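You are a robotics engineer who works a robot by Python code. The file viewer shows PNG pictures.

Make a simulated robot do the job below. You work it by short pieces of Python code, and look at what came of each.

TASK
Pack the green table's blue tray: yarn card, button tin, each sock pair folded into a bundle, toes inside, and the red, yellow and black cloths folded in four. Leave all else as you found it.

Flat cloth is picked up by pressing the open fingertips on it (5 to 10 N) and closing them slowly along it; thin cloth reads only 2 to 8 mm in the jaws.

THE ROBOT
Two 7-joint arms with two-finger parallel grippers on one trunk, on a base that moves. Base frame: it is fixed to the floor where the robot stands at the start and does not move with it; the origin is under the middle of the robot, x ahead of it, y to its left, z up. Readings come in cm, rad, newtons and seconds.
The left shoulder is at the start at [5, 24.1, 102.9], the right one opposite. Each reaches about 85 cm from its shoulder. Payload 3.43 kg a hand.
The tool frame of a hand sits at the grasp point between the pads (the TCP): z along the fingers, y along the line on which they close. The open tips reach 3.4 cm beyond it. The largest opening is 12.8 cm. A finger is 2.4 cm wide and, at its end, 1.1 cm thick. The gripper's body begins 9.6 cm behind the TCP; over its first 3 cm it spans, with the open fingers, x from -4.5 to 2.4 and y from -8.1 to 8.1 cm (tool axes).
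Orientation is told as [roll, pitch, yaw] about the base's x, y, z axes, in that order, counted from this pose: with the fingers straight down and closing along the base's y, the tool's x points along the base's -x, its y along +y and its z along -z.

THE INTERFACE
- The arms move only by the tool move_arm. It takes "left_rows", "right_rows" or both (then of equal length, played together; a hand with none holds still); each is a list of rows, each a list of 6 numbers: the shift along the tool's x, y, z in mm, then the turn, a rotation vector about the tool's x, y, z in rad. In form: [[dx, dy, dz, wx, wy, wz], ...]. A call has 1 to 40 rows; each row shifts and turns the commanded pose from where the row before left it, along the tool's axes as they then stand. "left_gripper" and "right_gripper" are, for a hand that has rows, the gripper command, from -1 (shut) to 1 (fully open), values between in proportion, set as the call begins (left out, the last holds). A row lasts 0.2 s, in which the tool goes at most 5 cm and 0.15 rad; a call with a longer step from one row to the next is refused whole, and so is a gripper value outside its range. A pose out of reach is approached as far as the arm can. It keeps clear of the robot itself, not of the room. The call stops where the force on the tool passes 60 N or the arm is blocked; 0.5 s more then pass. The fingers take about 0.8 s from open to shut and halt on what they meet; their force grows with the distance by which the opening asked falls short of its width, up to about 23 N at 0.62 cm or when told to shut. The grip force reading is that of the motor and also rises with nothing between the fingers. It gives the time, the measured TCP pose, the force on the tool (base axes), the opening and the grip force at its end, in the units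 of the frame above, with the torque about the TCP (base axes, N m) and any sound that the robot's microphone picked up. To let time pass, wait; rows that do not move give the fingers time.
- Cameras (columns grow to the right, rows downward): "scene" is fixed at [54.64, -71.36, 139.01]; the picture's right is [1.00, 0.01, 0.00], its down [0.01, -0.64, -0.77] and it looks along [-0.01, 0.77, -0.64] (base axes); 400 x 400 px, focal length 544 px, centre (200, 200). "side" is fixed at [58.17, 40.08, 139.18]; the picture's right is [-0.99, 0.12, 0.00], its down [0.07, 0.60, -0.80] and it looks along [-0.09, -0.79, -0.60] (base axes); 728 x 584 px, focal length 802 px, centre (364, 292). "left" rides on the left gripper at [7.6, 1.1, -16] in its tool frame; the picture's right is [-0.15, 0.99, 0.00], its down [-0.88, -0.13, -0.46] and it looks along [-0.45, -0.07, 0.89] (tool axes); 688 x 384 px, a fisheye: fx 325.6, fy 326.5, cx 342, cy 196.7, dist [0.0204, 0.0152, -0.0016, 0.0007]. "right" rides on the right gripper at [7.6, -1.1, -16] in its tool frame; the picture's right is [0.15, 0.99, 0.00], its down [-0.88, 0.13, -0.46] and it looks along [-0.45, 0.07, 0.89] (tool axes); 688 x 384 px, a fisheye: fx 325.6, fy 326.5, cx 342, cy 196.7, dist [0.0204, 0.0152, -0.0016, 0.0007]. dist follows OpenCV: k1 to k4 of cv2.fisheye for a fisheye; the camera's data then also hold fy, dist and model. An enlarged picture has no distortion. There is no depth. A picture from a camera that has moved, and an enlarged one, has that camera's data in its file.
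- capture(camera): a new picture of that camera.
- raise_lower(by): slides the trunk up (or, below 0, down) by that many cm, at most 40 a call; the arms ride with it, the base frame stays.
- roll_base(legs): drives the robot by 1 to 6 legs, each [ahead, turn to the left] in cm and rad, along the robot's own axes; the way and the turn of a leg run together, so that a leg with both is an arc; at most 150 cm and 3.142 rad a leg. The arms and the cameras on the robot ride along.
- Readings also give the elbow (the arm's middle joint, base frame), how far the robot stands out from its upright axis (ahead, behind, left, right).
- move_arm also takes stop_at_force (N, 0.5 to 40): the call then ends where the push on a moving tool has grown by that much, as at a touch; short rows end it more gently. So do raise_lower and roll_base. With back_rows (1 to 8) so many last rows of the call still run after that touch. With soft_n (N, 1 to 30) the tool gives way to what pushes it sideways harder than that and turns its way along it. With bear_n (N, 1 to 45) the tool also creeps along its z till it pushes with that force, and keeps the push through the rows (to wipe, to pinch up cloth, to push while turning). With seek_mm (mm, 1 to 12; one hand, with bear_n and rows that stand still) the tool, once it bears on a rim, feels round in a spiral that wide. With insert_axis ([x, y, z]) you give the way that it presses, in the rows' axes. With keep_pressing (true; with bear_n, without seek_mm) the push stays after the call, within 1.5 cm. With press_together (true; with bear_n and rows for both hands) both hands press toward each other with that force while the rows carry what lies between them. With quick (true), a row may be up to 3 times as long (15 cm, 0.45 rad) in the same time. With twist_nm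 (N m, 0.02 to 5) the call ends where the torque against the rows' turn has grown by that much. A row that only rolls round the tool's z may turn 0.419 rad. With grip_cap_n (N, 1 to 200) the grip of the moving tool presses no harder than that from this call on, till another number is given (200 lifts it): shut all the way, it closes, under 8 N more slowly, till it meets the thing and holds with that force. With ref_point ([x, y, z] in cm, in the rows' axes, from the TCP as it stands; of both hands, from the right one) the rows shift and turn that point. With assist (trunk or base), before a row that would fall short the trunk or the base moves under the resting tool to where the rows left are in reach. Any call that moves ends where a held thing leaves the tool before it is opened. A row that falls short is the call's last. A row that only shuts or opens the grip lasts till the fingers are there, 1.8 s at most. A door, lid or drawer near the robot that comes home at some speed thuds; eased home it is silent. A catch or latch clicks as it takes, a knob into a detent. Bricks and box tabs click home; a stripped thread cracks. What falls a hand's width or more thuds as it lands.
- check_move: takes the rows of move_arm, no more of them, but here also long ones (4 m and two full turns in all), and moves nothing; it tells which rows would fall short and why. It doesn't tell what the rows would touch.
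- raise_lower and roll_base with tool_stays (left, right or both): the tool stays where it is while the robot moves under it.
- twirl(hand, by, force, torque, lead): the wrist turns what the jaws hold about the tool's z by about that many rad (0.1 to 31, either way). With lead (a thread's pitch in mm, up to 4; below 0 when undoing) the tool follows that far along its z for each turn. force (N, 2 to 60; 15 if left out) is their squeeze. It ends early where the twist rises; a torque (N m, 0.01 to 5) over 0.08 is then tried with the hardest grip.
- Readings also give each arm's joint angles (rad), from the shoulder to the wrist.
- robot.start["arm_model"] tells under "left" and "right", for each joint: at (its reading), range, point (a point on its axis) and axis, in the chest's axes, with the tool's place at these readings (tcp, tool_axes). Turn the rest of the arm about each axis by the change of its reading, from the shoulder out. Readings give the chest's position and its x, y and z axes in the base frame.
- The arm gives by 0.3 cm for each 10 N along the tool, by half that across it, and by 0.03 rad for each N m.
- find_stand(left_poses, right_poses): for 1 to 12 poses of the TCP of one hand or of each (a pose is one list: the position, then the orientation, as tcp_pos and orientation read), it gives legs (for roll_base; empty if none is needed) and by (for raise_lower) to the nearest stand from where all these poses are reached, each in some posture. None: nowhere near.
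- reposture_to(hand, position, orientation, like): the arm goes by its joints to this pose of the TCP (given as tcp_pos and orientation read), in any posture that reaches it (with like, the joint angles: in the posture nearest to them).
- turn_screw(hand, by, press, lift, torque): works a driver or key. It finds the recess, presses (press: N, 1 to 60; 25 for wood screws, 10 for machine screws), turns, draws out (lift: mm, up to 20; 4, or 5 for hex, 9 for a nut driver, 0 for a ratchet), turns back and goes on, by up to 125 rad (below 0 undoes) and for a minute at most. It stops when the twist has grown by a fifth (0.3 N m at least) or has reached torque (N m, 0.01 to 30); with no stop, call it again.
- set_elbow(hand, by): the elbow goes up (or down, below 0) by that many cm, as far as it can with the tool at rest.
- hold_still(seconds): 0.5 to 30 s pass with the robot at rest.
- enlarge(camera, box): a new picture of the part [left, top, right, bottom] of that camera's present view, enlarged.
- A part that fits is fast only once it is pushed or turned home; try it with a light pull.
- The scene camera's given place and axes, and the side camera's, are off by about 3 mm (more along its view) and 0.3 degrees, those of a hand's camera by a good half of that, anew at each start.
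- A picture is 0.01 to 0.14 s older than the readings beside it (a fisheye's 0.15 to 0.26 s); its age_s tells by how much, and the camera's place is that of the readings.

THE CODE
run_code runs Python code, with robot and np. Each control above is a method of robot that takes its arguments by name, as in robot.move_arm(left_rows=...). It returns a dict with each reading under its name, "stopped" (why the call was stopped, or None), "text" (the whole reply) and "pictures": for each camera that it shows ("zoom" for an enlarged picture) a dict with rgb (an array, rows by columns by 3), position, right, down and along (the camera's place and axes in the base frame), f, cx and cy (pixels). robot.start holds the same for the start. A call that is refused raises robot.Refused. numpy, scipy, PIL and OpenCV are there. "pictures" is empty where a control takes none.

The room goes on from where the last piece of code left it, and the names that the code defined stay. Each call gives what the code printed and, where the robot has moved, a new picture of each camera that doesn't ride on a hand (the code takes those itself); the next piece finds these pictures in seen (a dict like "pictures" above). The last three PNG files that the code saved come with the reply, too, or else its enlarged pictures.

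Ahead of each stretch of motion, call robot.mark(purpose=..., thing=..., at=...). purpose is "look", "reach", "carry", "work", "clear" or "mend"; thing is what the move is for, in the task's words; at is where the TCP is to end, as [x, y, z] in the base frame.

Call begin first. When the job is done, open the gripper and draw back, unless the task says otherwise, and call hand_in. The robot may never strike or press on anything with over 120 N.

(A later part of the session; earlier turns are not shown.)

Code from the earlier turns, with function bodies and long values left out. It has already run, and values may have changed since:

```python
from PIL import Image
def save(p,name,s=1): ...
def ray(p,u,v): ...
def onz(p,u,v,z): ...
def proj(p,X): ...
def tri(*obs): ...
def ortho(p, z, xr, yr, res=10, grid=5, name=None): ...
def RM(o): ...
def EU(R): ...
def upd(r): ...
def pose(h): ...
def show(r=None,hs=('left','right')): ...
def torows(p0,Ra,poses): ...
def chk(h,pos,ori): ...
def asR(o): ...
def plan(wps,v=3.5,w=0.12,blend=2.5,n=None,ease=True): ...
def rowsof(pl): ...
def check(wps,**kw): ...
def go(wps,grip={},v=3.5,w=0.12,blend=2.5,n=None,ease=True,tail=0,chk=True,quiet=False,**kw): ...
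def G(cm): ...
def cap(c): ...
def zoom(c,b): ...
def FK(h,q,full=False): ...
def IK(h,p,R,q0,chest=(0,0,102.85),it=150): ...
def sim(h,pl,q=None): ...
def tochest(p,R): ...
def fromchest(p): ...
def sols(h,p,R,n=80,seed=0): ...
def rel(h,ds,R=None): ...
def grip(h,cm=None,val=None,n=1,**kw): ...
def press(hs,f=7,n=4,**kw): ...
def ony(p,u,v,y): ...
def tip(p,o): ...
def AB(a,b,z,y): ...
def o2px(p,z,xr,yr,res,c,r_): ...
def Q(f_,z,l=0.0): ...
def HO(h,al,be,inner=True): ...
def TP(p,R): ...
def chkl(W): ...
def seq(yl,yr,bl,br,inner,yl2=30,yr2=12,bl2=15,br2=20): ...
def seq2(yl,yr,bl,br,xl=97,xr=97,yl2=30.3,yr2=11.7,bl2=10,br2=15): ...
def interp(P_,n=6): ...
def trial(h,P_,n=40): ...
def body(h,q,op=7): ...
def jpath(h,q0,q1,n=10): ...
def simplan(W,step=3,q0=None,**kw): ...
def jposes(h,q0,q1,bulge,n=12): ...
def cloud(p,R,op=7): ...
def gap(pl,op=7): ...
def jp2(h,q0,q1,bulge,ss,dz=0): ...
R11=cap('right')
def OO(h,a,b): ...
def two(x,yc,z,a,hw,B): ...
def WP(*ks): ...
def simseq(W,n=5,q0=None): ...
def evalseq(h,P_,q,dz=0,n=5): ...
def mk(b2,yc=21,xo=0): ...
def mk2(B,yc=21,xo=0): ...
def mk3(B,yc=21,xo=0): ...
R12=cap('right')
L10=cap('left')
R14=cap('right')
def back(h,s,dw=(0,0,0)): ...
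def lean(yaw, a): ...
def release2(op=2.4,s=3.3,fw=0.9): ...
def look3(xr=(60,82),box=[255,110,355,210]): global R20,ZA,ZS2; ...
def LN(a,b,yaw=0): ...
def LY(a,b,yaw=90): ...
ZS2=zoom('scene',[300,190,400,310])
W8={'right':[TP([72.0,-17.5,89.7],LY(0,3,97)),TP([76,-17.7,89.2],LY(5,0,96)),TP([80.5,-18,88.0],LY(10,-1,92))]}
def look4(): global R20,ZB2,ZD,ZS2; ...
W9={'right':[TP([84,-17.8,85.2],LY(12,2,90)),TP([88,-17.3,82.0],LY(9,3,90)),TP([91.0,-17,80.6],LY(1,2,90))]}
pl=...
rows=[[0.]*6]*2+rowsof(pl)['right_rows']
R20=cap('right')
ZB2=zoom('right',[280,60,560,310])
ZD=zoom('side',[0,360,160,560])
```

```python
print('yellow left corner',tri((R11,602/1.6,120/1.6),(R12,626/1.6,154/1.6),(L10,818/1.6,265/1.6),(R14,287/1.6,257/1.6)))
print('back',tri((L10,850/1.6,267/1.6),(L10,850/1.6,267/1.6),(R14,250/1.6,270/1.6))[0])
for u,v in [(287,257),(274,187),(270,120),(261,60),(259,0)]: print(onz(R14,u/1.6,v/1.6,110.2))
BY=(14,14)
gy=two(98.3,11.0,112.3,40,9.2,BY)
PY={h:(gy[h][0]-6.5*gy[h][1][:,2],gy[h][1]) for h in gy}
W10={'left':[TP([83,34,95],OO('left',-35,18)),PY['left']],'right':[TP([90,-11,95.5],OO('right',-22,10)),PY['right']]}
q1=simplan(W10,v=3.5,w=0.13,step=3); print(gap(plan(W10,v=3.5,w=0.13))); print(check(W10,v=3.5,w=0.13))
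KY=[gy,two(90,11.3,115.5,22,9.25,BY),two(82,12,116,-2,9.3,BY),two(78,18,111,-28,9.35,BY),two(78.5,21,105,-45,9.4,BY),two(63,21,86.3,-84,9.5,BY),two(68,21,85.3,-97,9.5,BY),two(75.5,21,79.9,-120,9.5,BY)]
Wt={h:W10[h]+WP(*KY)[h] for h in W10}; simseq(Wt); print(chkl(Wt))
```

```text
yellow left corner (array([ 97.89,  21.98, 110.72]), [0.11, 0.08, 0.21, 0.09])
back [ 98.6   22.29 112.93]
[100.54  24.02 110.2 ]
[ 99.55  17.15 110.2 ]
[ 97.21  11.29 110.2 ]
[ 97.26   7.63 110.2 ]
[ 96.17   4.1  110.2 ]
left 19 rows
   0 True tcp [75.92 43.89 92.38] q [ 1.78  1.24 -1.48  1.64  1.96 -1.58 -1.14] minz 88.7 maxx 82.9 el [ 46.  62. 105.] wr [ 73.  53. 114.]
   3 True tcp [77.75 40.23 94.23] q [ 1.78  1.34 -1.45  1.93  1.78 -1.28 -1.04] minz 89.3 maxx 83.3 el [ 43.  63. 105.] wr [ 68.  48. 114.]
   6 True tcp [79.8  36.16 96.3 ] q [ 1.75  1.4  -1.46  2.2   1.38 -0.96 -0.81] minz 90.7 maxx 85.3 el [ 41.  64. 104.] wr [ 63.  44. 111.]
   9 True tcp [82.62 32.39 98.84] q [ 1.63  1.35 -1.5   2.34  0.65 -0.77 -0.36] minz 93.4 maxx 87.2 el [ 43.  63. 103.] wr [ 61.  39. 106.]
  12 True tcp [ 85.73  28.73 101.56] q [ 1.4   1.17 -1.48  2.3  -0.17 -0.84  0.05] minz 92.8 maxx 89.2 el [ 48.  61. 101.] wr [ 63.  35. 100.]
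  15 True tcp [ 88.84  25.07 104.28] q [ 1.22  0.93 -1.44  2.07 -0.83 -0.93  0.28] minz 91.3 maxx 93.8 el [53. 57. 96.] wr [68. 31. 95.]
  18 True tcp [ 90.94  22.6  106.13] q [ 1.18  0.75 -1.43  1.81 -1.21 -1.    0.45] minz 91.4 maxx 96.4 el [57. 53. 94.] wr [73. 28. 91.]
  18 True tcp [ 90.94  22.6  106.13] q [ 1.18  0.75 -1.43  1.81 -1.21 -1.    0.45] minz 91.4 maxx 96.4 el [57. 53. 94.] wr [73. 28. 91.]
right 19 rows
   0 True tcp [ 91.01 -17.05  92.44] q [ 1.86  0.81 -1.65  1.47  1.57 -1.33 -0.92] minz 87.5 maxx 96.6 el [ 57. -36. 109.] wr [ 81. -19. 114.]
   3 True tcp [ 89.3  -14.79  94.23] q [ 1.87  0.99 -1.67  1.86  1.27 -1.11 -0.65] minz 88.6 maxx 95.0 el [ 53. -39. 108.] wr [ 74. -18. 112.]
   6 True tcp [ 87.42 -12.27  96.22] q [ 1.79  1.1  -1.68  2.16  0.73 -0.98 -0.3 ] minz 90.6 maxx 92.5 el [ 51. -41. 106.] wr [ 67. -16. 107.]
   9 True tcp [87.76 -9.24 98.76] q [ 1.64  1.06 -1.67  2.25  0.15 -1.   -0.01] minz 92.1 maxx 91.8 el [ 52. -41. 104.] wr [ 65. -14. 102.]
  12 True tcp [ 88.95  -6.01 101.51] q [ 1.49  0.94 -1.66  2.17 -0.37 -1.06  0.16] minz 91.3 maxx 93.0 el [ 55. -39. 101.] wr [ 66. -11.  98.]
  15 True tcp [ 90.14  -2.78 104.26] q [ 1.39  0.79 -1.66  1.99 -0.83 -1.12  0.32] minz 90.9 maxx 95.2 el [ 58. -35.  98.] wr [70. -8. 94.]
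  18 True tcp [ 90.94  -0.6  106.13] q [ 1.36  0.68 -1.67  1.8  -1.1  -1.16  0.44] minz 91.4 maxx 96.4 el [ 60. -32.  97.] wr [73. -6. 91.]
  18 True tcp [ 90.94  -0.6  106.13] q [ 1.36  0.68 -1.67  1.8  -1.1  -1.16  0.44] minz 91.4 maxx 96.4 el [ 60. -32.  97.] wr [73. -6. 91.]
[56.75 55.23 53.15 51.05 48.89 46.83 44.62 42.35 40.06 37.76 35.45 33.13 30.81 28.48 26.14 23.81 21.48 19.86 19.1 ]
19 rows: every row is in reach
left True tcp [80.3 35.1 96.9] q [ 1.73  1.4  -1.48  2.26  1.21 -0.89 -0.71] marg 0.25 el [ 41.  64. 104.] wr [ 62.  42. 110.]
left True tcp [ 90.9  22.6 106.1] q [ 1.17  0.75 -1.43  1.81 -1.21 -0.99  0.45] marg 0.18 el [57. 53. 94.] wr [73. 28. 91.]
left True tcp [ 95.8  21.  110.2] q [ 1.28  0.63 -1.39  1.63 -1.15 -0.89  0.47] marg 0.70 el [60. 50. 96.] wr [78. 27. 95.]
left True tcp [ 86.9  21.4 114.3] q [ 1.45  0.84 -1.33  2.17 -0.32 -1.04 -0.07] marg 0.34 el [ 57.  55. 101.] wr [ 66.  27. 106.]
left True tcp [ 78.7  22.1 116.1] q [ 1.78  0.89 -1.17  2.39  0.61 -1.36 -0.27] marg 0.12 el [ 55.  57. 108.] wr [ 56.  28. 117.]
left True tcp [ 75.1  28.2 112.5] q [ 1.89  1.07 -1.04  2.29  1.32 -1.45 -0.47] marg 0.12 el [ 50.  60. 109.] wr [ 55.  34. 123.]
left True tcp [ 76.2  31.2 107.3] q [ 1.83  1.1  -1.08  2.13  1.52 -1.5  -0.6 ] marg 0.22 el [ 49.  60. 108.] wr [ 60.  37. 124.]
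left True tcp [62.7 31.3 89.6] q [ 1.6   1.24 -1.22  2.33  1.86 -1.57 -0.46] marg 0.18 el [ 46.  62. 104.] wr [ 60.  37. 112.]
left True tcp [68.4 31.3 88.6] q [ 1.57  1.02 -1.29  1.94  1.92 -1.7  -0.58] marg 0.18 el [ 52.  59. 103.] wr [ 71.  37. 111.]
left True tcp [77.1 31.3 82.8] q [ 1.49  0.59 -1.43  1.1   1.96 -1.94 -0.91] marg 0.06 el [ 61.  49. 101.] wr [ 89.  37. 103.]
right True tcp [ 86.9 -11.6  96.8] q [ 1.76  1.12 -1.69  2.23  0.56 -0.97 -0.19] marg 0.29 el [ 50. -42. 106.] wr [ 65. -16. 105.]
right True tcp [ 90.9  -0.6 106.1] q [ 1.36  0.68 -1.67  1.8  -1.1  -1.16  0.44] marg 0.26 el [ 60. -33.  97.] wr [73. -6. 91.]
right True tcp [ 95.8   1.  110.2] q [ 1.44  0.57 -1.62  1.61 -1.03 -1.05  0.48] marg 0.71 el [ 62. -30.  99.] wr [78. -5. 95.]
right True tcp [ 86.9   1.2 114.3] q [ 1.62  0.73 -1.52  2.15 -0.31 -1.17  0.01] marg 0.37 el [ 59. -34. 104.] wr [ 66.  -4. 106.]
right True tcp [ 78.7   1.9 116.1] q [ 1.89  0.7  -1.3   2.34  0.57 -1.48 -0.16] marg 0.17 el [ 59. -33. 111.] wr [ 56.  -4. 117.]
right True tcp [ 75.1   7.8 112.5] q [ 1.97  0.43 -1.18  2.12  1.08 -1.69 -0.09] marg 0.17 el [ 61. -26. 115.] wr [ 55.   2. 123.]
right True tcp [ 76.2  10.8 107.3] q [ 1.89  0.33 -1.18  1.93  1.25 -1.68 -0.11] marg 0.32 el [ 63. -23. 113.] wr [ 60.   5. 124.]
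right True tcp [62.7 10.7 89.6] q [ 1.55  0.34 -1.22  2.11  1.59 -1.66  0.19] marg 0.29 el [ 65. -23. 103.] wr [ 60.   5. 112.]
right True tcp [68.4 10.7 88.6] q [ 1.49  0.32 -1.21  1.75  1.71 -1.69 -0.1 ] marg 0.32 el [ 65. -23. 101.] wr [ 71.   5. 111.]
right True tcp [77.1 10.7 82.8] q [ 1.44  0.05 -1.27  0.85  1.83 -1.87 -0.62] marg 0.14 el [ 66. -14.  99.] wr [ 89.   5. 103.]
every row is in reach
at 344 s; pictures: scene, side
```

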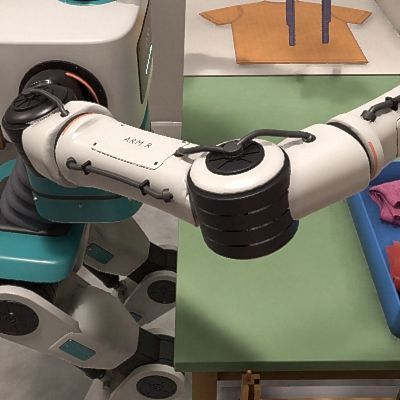

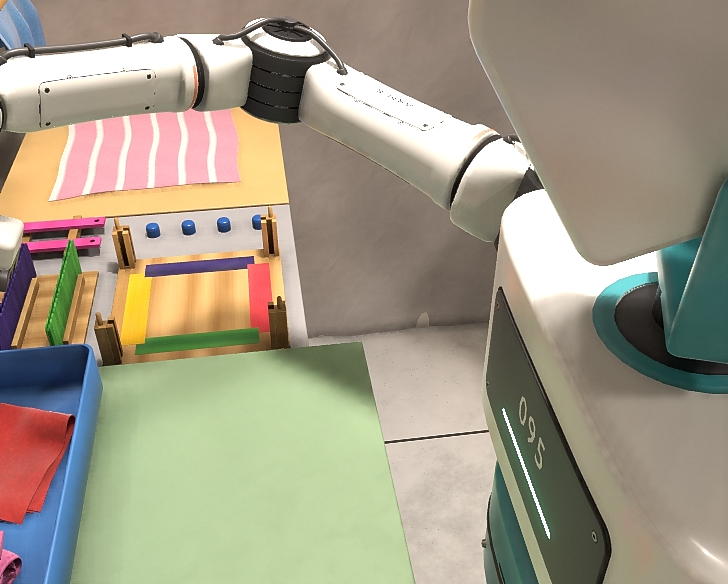

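```python
robot.mark(purpose='reach',thing='yellow cloth',at=[float(x) for x in PY['left'][0]])
go(W10,grip={'left':G(6),'right':G(6)},v=3.5,w=0.13)
L20=cap('left'); R30=cap('right')
save(L20,'l.png',1.6); save(R30,'r.png',1.6)
```

```text
t 348.2 stopped None base [29.7, 9.64, 0.011] chest [29.73, 9.25, 102.82] out [67.0, 28.0, 50.0, 48.0]
  left [90.86, 22.38, 106.12] [2.258, 0.164, -1.759] F [0.5, -1.8, 1.1] open 6.02 gf 0.1 q [1.154, 0.744, -1.403, 1.81, -1.227, -0.979, 0.443] elb [56.6, 53.1, 93.3]
  right [90.95, -0.52, 106.07] [-2.258, 0.154, 1.759] F [-0.6, -1.4, 2.1] open 5.98 gf 0.1 q [1.354, 0.67, -1.665, 1.794, -1.105, -1.166, 0.443] elb [59.9, -32.4, 97.1]
at 348 s; pictures: scene, side, l.png, r.png
```

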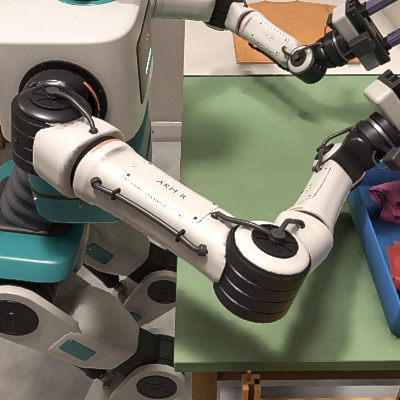

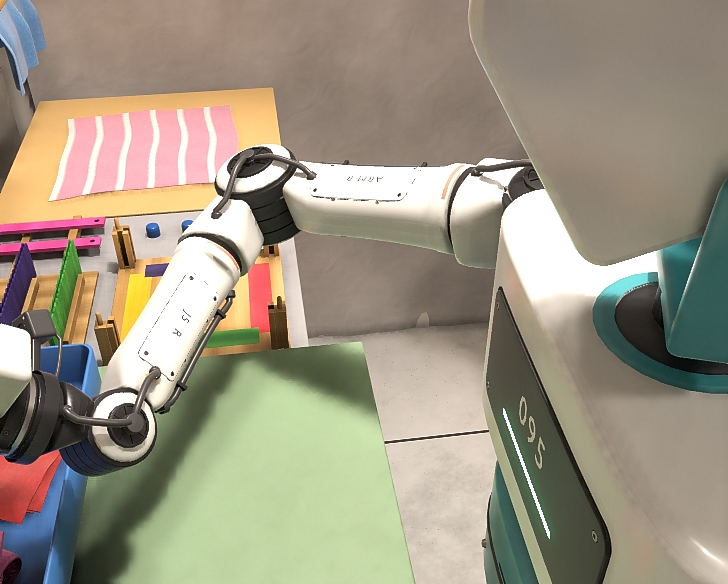

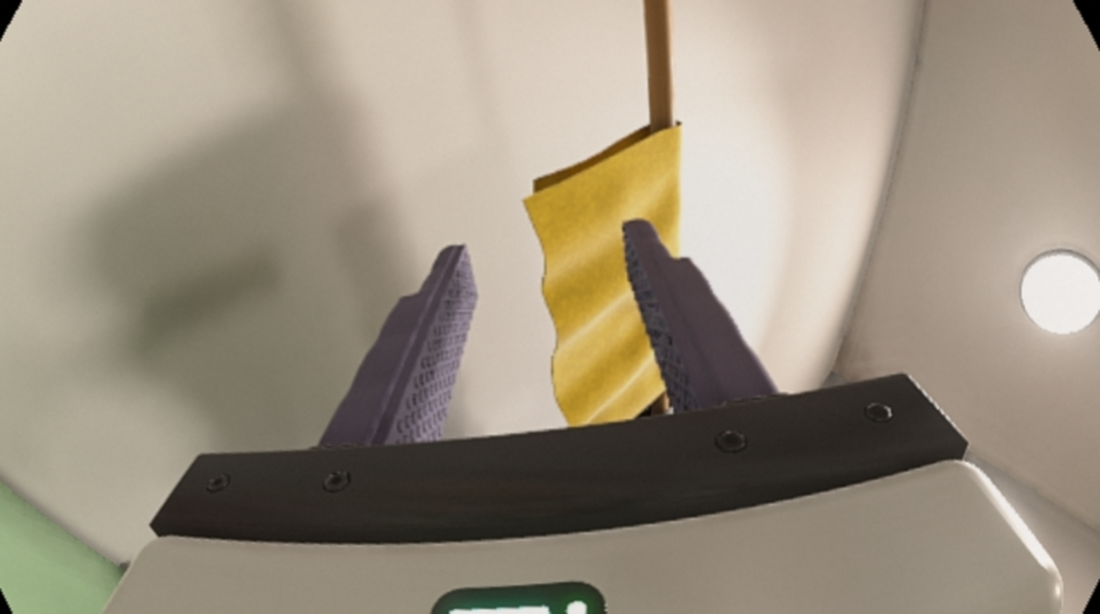

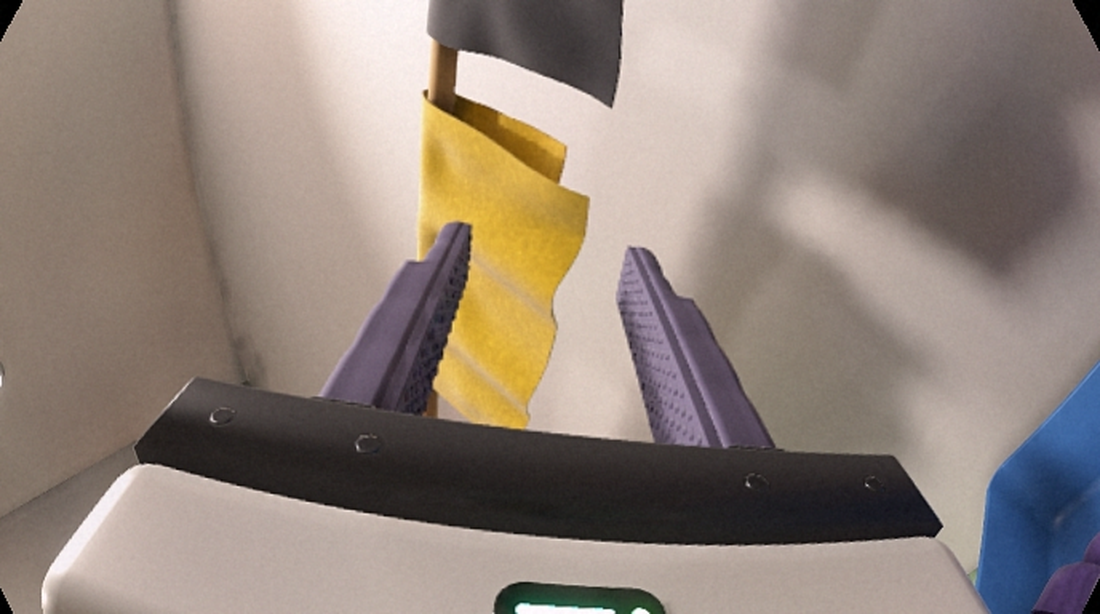

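```python
print('left corner',tri((R11,602/1.6,120/1.6),(R12,626/1.6,154/1.6),(L10,818/1.6,265/1.6),(R14,287/1.6,257/1.6),(L20,523/1.6,199/1.6)))
print('left back',tri((L10,850/1.6,267/1.6),(L20,534/1.6,180/1.6)))
for u,v in [(523,199),(535,228),(546,258),(541,290),(554,325),(553,375),(567,425)]: print('L',onz(L20,u/1.6,v/1.6,110.7))
for z in(110.3,110.7):
  for u,v in [(589,197),(585,235),(570,268),(553,300),(556,330),(528,410)]: print('R',onz(R30,u/1.6,v/1.6,z))
print('R back',onz(R30,567/1.6,146/1.6,113),onz(R30,567/1.6,146/1.6,112.3),'top',[ (lambda o,dd:o+dd*(98.3-o[0])/dd[0])(*ray(R30,423/1.6,92/1.6))])
print('black corner',onz(R30,612/1.6,107/1.6,110.3))
```

```text
left corner (array([ 97.86,  21.97, 110.74]), [0.08, 0.06, 0.23, 0.1, 0.08])
left back (array([ 99.07,  21.91, 112.56]), [0.07, 0.07])
L [ 97.66  22.06 110.7 ]
L [ 97.14  20.6  110.7 ]
L [ 96.71  19.   110.7 ]
L [ 97.68  16.47 110.7 ]
L [ 97.1   14.23 110.7 ]
L [ 98.23   9.21 110.7 ]
L [ 97.81   4.19 110.7 ]
R [ 98.5   -0.27 110.3 ]
R [ 98.86   2.05 110.3 ]
R [ 98.13   3.81 110.3 ]
R [ 97.17   5.46 110.3 ]
R [ 98.02   8.13 110.3 ]
R [ 96.75  14.38 110.3 ]
R [ 99.11   0.11 110.7 ]
R [ 99.49   2.5  110.7 ]
R [ 98.73   4.31 110.7 ]
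R [ 97.74   6.03 110.7 ]
R [ 98.62   8.78 110.7 ]
R [ 97.31  15.23 110.7 ]
R back [ 99.69  -1.6  113.  ] [ 98.75  -2.08 112.3 ] top [array([ 98.3 ,  -1.71, 123.35])]
black corner [ 98.83  -4.78 110.3 ]
at 348 s; pictures: none, as the robot has not moved
```

```python
gy={'left':TP([97.6,19.9,112.65],OO('left',40,14)),'right':TP([99.0,1.6,112.2],OO('right',40,14))}
robot.mark(purpose='reach',thing='yellow cloth',at=[float(x) for x in gy['left'][0]])
go(WP(gy),v=2.2,w=0.06)
L21=cap('left'); R31=cap('right')
ZA=zoom('left',[260,70,460,270]); ZB2=zoom('right',[240,70,440,270])
save(ZA,'za.png'); save(ZB2,'zb.png')
```

```text
t 349.8 stopped None base [29.7, 9.64, 0.011] chest [29.74, 9.26, 102.68] out [72.0, 28.0, 48.0, 45.0]
  left [95.09, 20.77, 110.46] [2.252, 0.154, -1.759] F [-0.6, -2.1, 2.0] open 6.02 gf 0.0 q [1.269, 0.637, -1.377, 1.665, -1.124, -0.892, 0.433] elb [59.5, 50.5, 95.3]
  right [96.51, 0.79, 110.1] [-2.25, 0.161, 1.759] F [-1.0, -1.7, 1.6] open 5.98 gf 0.1 q [1.433, 0.567, -1.604, 1.587, -1.04, -1.021, 0.492] elb [62.0, -29.6, 98.9]
at 350 s; pictures: scene, side, za.png, zb.png
```

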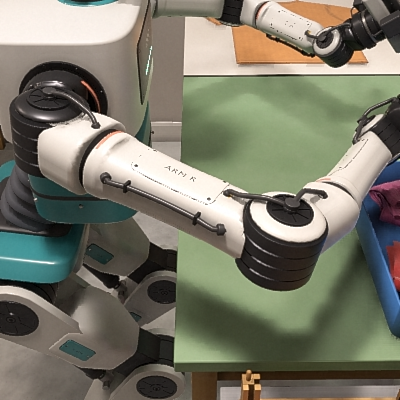

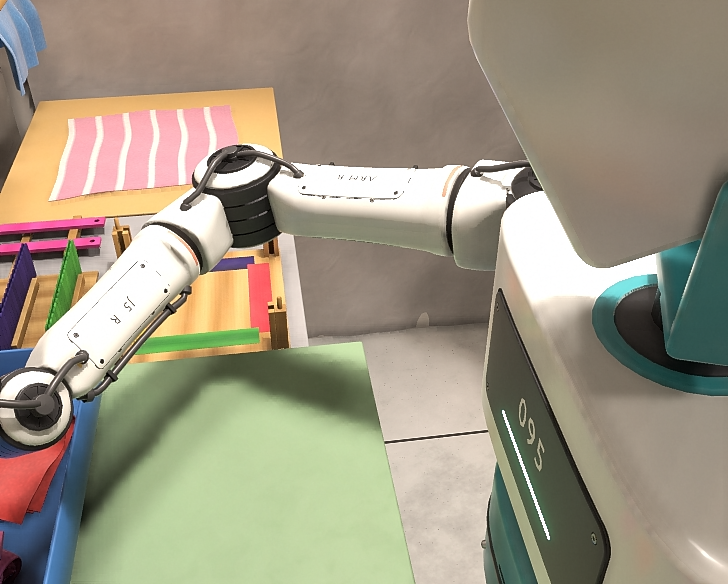

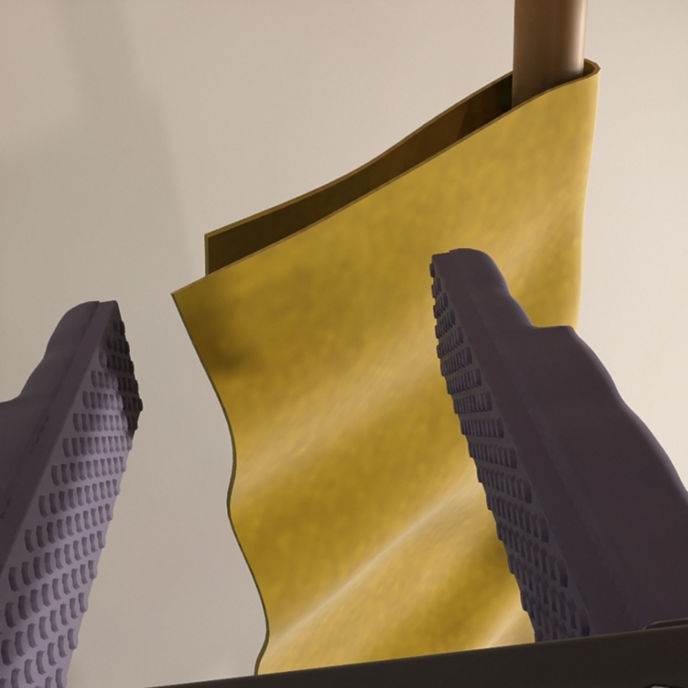

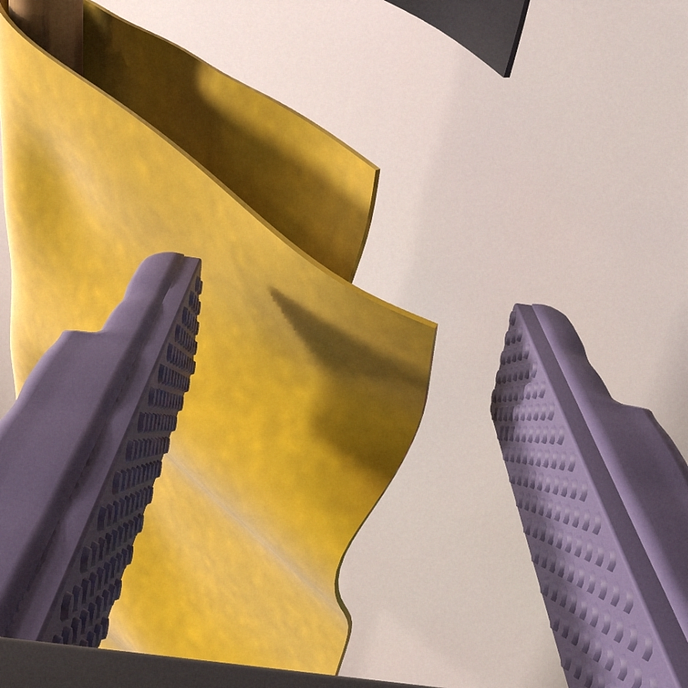

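```python
print(tri((R30,589/1.6,197/1.6),(ZB2,437,324)),tri((R30,567/1.6,146/1.6),(ZB2,379,169)))
r=grip(['left','right'],val=-1,n=1,grip_cap_n=15)
ZA=zoom('left',[260,80,440,260]); ZB2=zoom('right',[250,80,430,260])
save(ZA,'za.png'); save(ZB2,'zb.png')
```

```text
(array([ 97.72,  -0.77, 109.74]), [0.05, 0.05]) (array([ 99.6 ,  -1.68, 112.86]), [0.06, 0.06])
t 352.4 stopped None base [29.7, 9.64, 0.011] chest [29.74, 9.26, 102.68] out [70.0, 28.0, 48.0, 45.0]
  left [95.09, 20.76, 110.46] [2.252, 0.154, -1.759] F [-0.5, -1.7, 2.9] open 0.2 gf 22.7 q [1.267, 0.637, -1.375, 1.665, -1.124, -0.89, 0.433] elb [59.5, 50.5, 95.3]
  right [96.48, 0.76, 110.11] [-2.25, 0.161, 1.759] F [-1.3, -2.0, 1.4] open 1.12 gf 14.2 q [1.433, 0.569, -1.604, 1.588, -1.04, -1.021, 0.492] elb [61.9, -29.6, 98.9]
at 353 s; pictures: scene, side, za.png, zb.png
```

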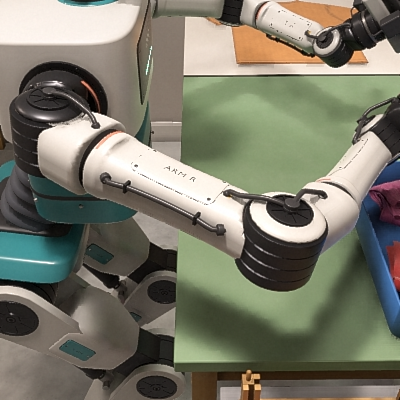

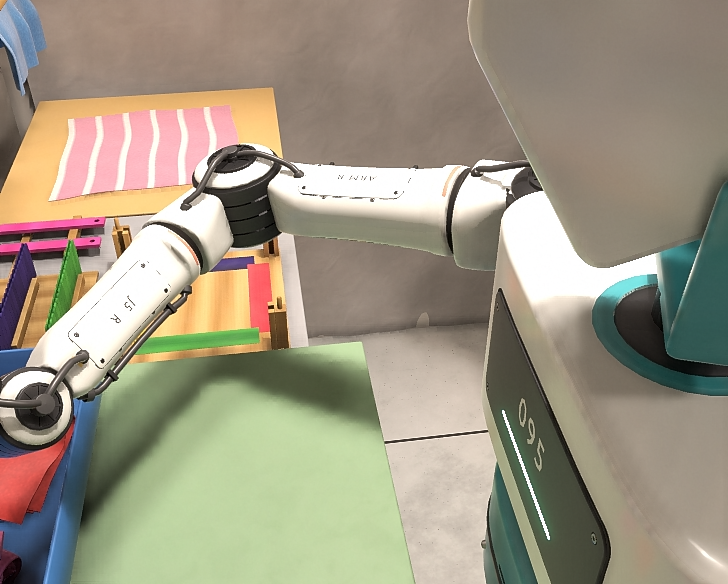

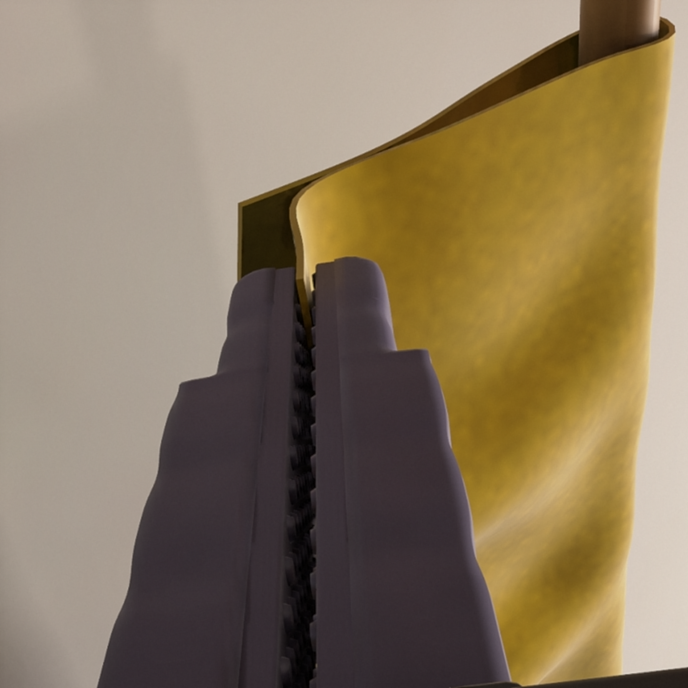

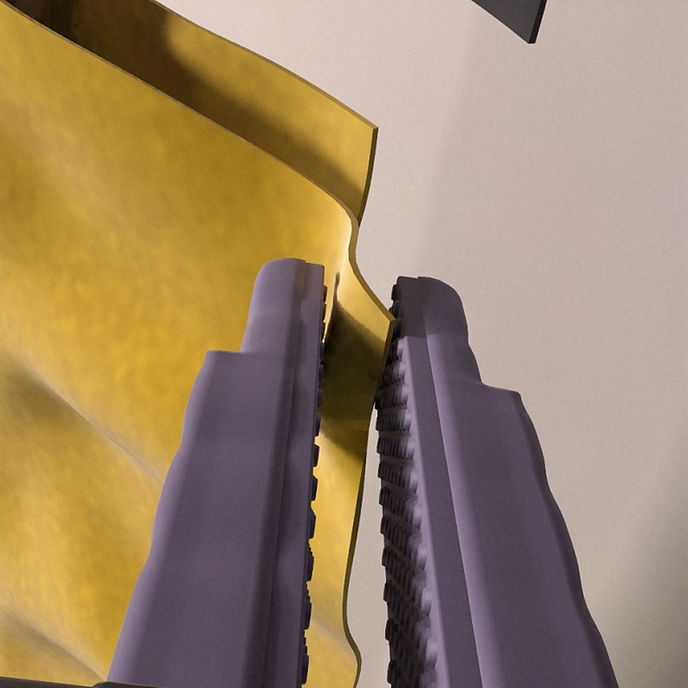

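```python
r=grip('right',val=-1,n=2,grip_cap_n=200)
ZB2=zoom('right',[290,110,390,210]); save(ZB2,'zb.png')
```

```text
t 353.1 stopped None base [29.7, 9.64, 0.011] chest [29.74, 9.26, 102.68] out [70.0, 28.0, 48.0, 45.0]
  right [96.48, 0.75, 110.11] [-2.25, 0.161, 1.759] F [-1.9, -1.5, 1.2] open 1.12 gf 13.6 q [1.433, 0.569, -1.604, 1.588, -1.04, -1.021, 0.492] elb [61.9, -29.6, 98.9]
at 353 s; pictures: scene, side, zb.png
```

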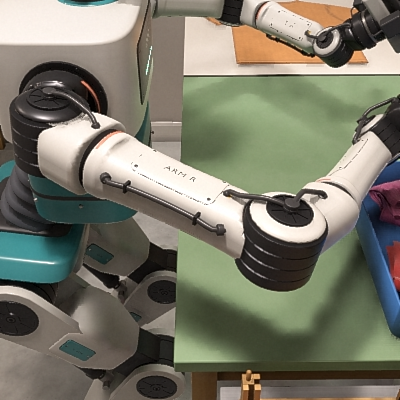

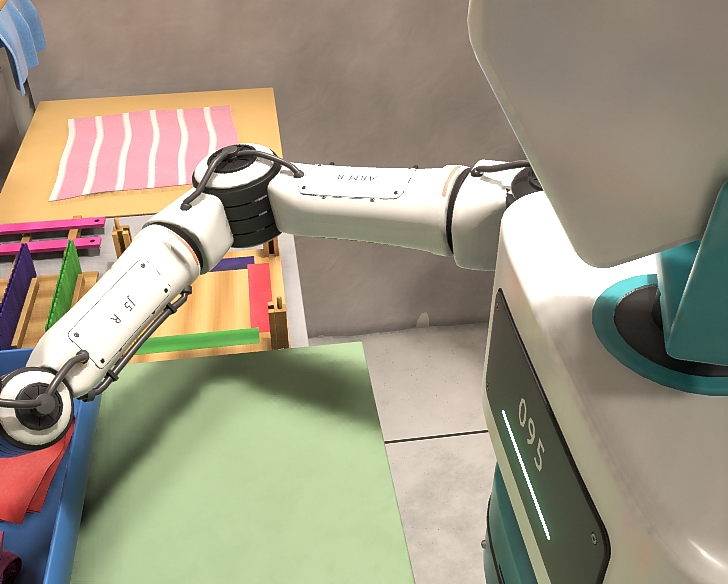

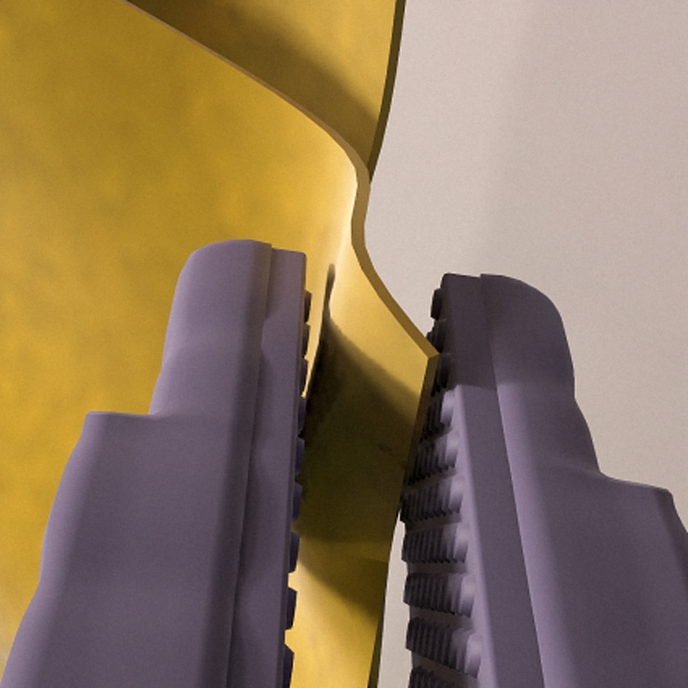

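```python
r=grip('right',val=-0.99,n=3,grip_cap_n=100)
ZB2=zoom('right',[290,110,390,210]); save(ZB2,'zb.png')
```

```text
t 353.8 stopped None base [29.7, 9.64, 0.011] chest [29.74, 9.26, 102.68] out [70.0, 28.0, 48.0, 45.0]
  right [96.48, 0.75, 110.11] [-2.25, 0.161, 1.759] F [-1.9, -1.4, 1.1] open 1.12 gf 13.6 q [1.433, 0.569, -1.604, 1.588, -1.04, -1.021, 0.492] elb [61.9, -29.6, 98.9]
at 354 s; pictures: scene, side, zb.png
```

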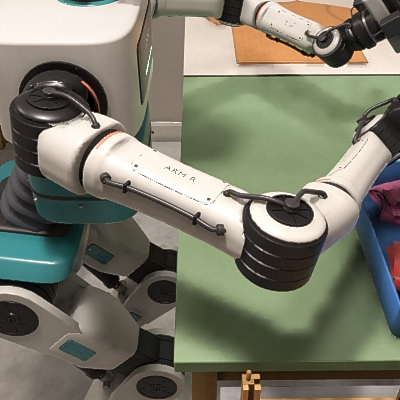

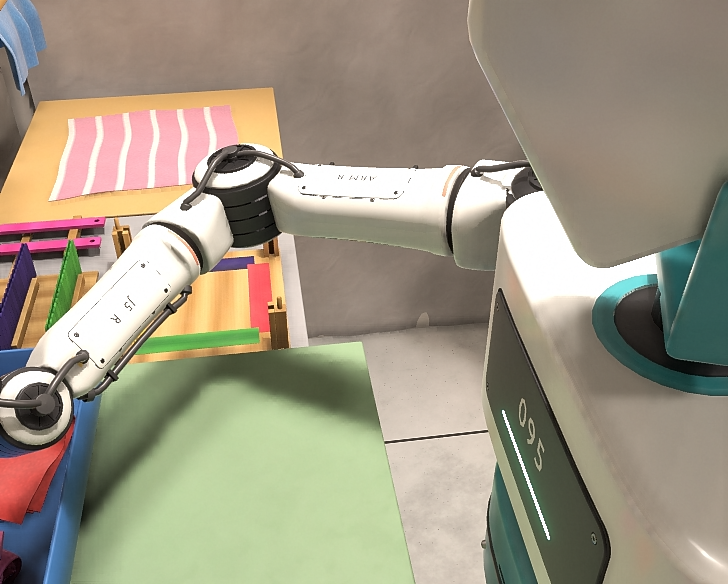

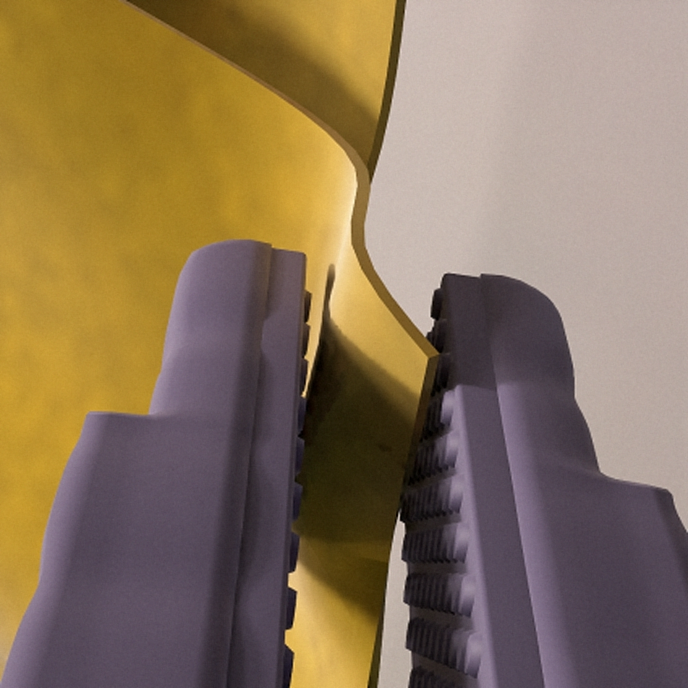

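```python
t_=TP([98.0,1.6,112.25],OO('right',47,14))
robot.mark(purpose='mend',thing='yellow cloth',at=[float(x) for x in t_[0]])
pl=plan({'right':[t_]},n=3); rows=[[0.]*6]*2+rowsof(pl)['right_rows']
show(upd(robot.move_arm(right_rows=rows,right_gripper=G(2.8),grip_cap_n=200)),['right'])
Z0=zoom('right',[280,110,400,230])
r=grip('right',val=-1,n=1,grip_cap_n=200)
ZB2=zoom('right',[280,110,400,230]); Image.fromarray(np.hstack([Z0['rgb'],ZB2['rgb']]).astype(np.uint8)).save('zb.png')
```

```text
t 355.9 stopped None base [29.7, 9.64, 0.011] chest [29.75, 9.26, 102.77] out [70.0, 28.0, 48.0, 44.0]
  right [95.76, 0.76, 109.82] [-2.377, 0.175, 1.74] F [-2.3, -0.6, 3.0] open 2.82 gf 0.0 q [1.407, 0.531, -1.641, 1.503, -1.211, -1.114, 0.599] elb [62.4, -28.6, 98.1]
t 361.2 stopped None base [29.7, 9.64, 0.011] chest [29.74, 9.26, 102.77] out [69.0, 28.0, 48.0, 44.0]
  right [95.76, 0.76, 109.83] [-2.375, 0.175, 1.74] F [-2.8, -1.4, 2.8] open 0.2 gf 12.0 q [1.407, 0.531, -1.639, 1.503, -1.21, -1.114, 0.597] elb [62.4, -28.6, 98.1]
at 361 s; pictures: scene, side, zb.png
```

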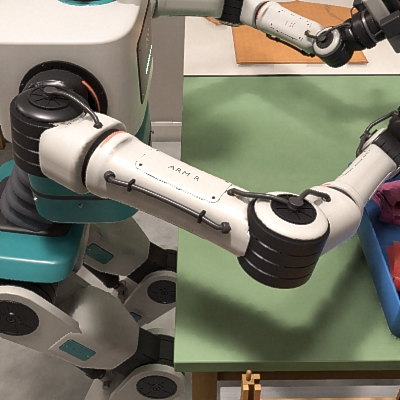

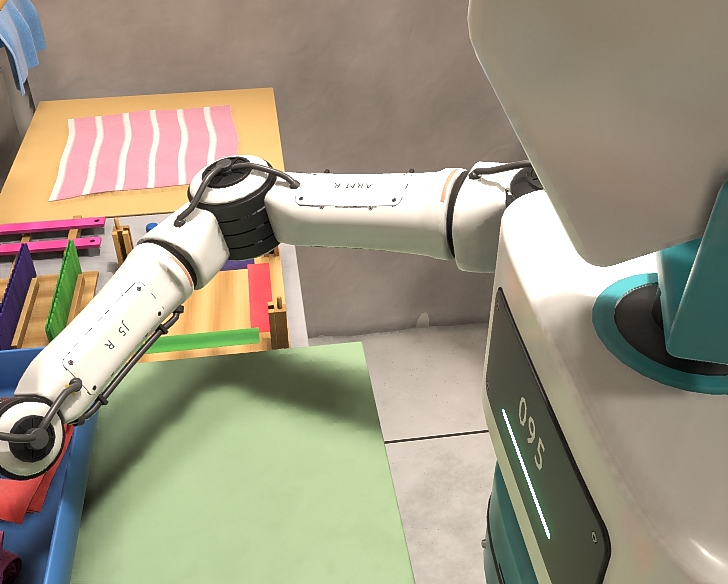

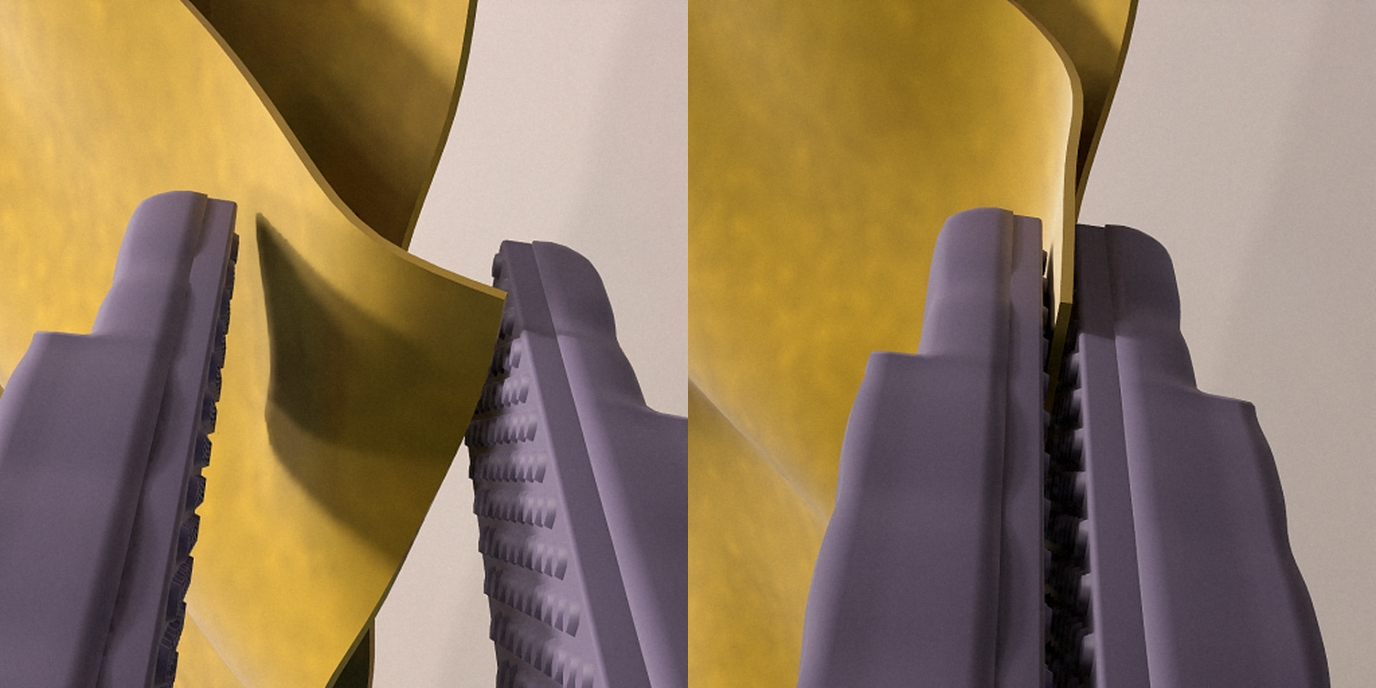

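```python
BY=(14,14)
W2=WP(two(90,11.0,115.5,22,9.25,BY),two(82,12,116,-2,9.35,BY),two(78,18,111.3,-28,9.45,BY),two(78.3,21.3,104,-46,9.5,BY))
print(check(W2,v=2.5,w=0.09))
robot.mark(purpose='carry',thing='yellow cloth',at=[float(x) for x in W2['left'][-1][0]])
r=go(W2,v=2.5,w=0.09)
L22=cap('left'); R32=cap('right')
save(L22,'l.png',1.6); save(R32,'r.png',1.6)
```

```text
21 rows: every row is in reach
t 365.9 stopped None base [29.7, 9.64, 0.011] chest [29.74, 9.25, 102.78] out [50.0, 28.0, 58.0, 38.0]
  left [76.05, 31.69, 106.35] [0.78, -0.176, -1.744] F [-1.8, -0.9, 2.1] open 0.2 gf 14.0 q [1.799, 1.114, -1.065, 2.14, 1.532, -1.501, -0.616] elb [49.0, 60.6, 107.2]
  right [75.92, 11.04, 106.24] [-0.784, -0.171, 1.744] F [-1.4, 0.4, 0.4] open 0.2 gf 11.7 q [1.873, 0.321, -1.187, 1.937, 1.239, -1.682, -0.098] elb [63.4, -22.7, 112.4]
at 367 s; pictures: scene, side, l.png, r.png
```

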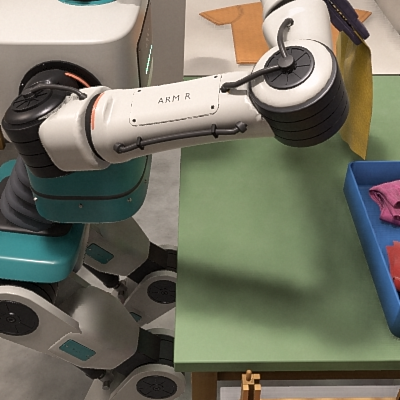

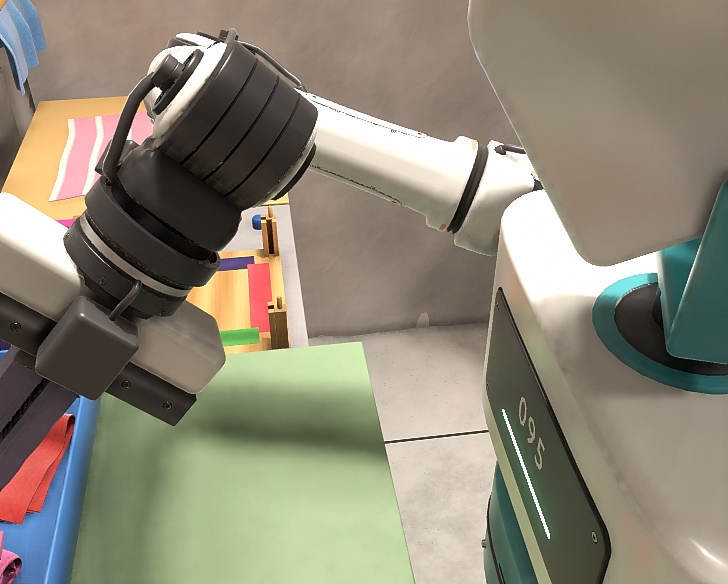

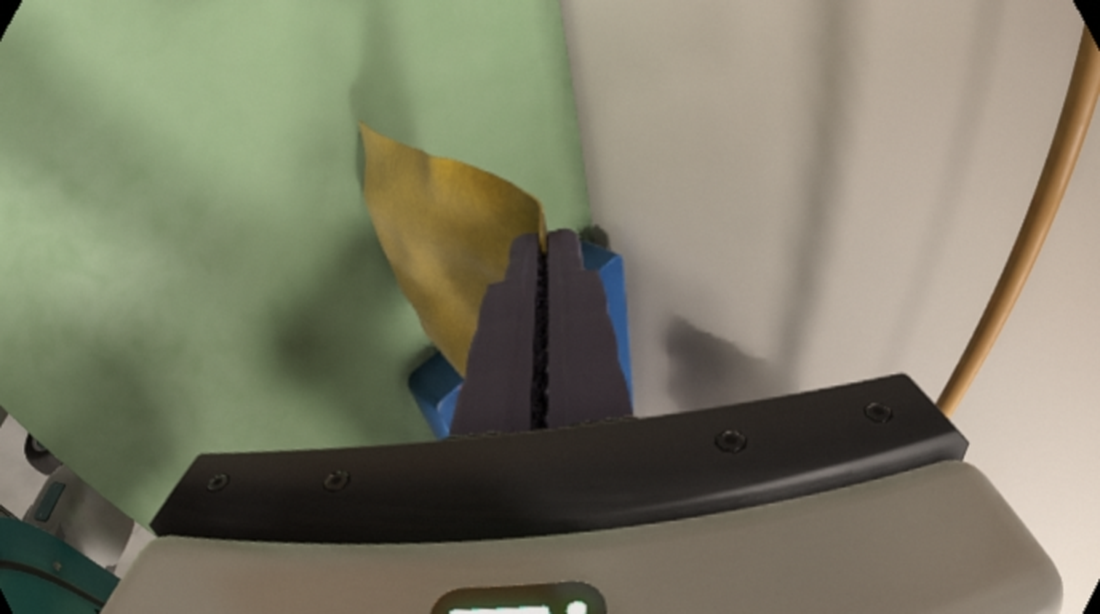

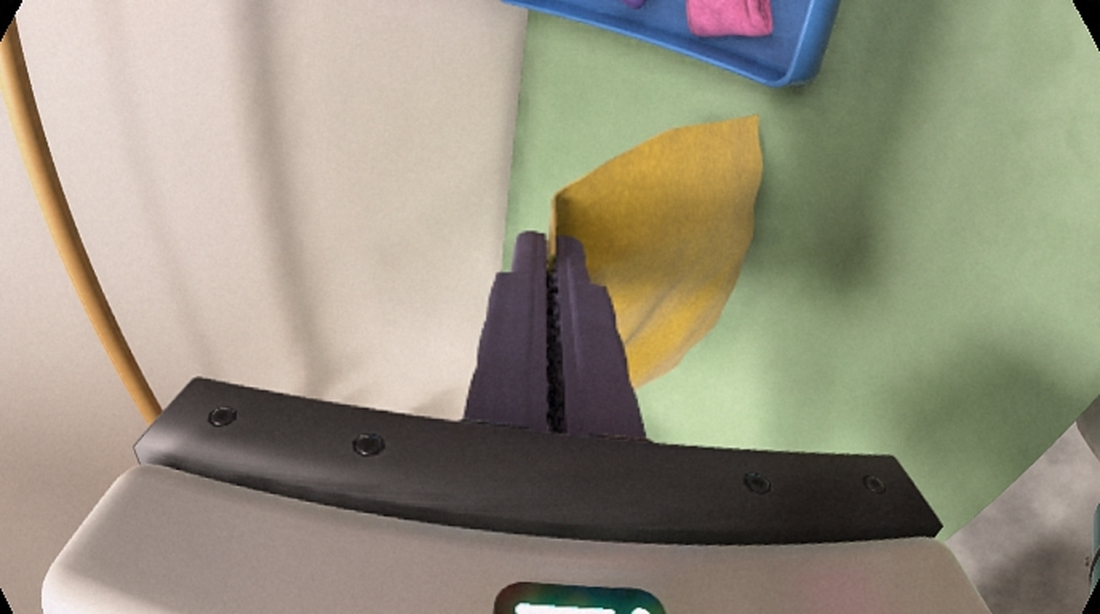

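```python
L22=cap('left'); R32=cap('right'); ZS2=zoom('scene',[300,20,400,180])
save(L22,'l.png',1.6); save(R32,'r.png',1.6); save(ZS2,'za.png',2)
```

```text
at 369 s; pictures: l.png, r.png, za.png
```

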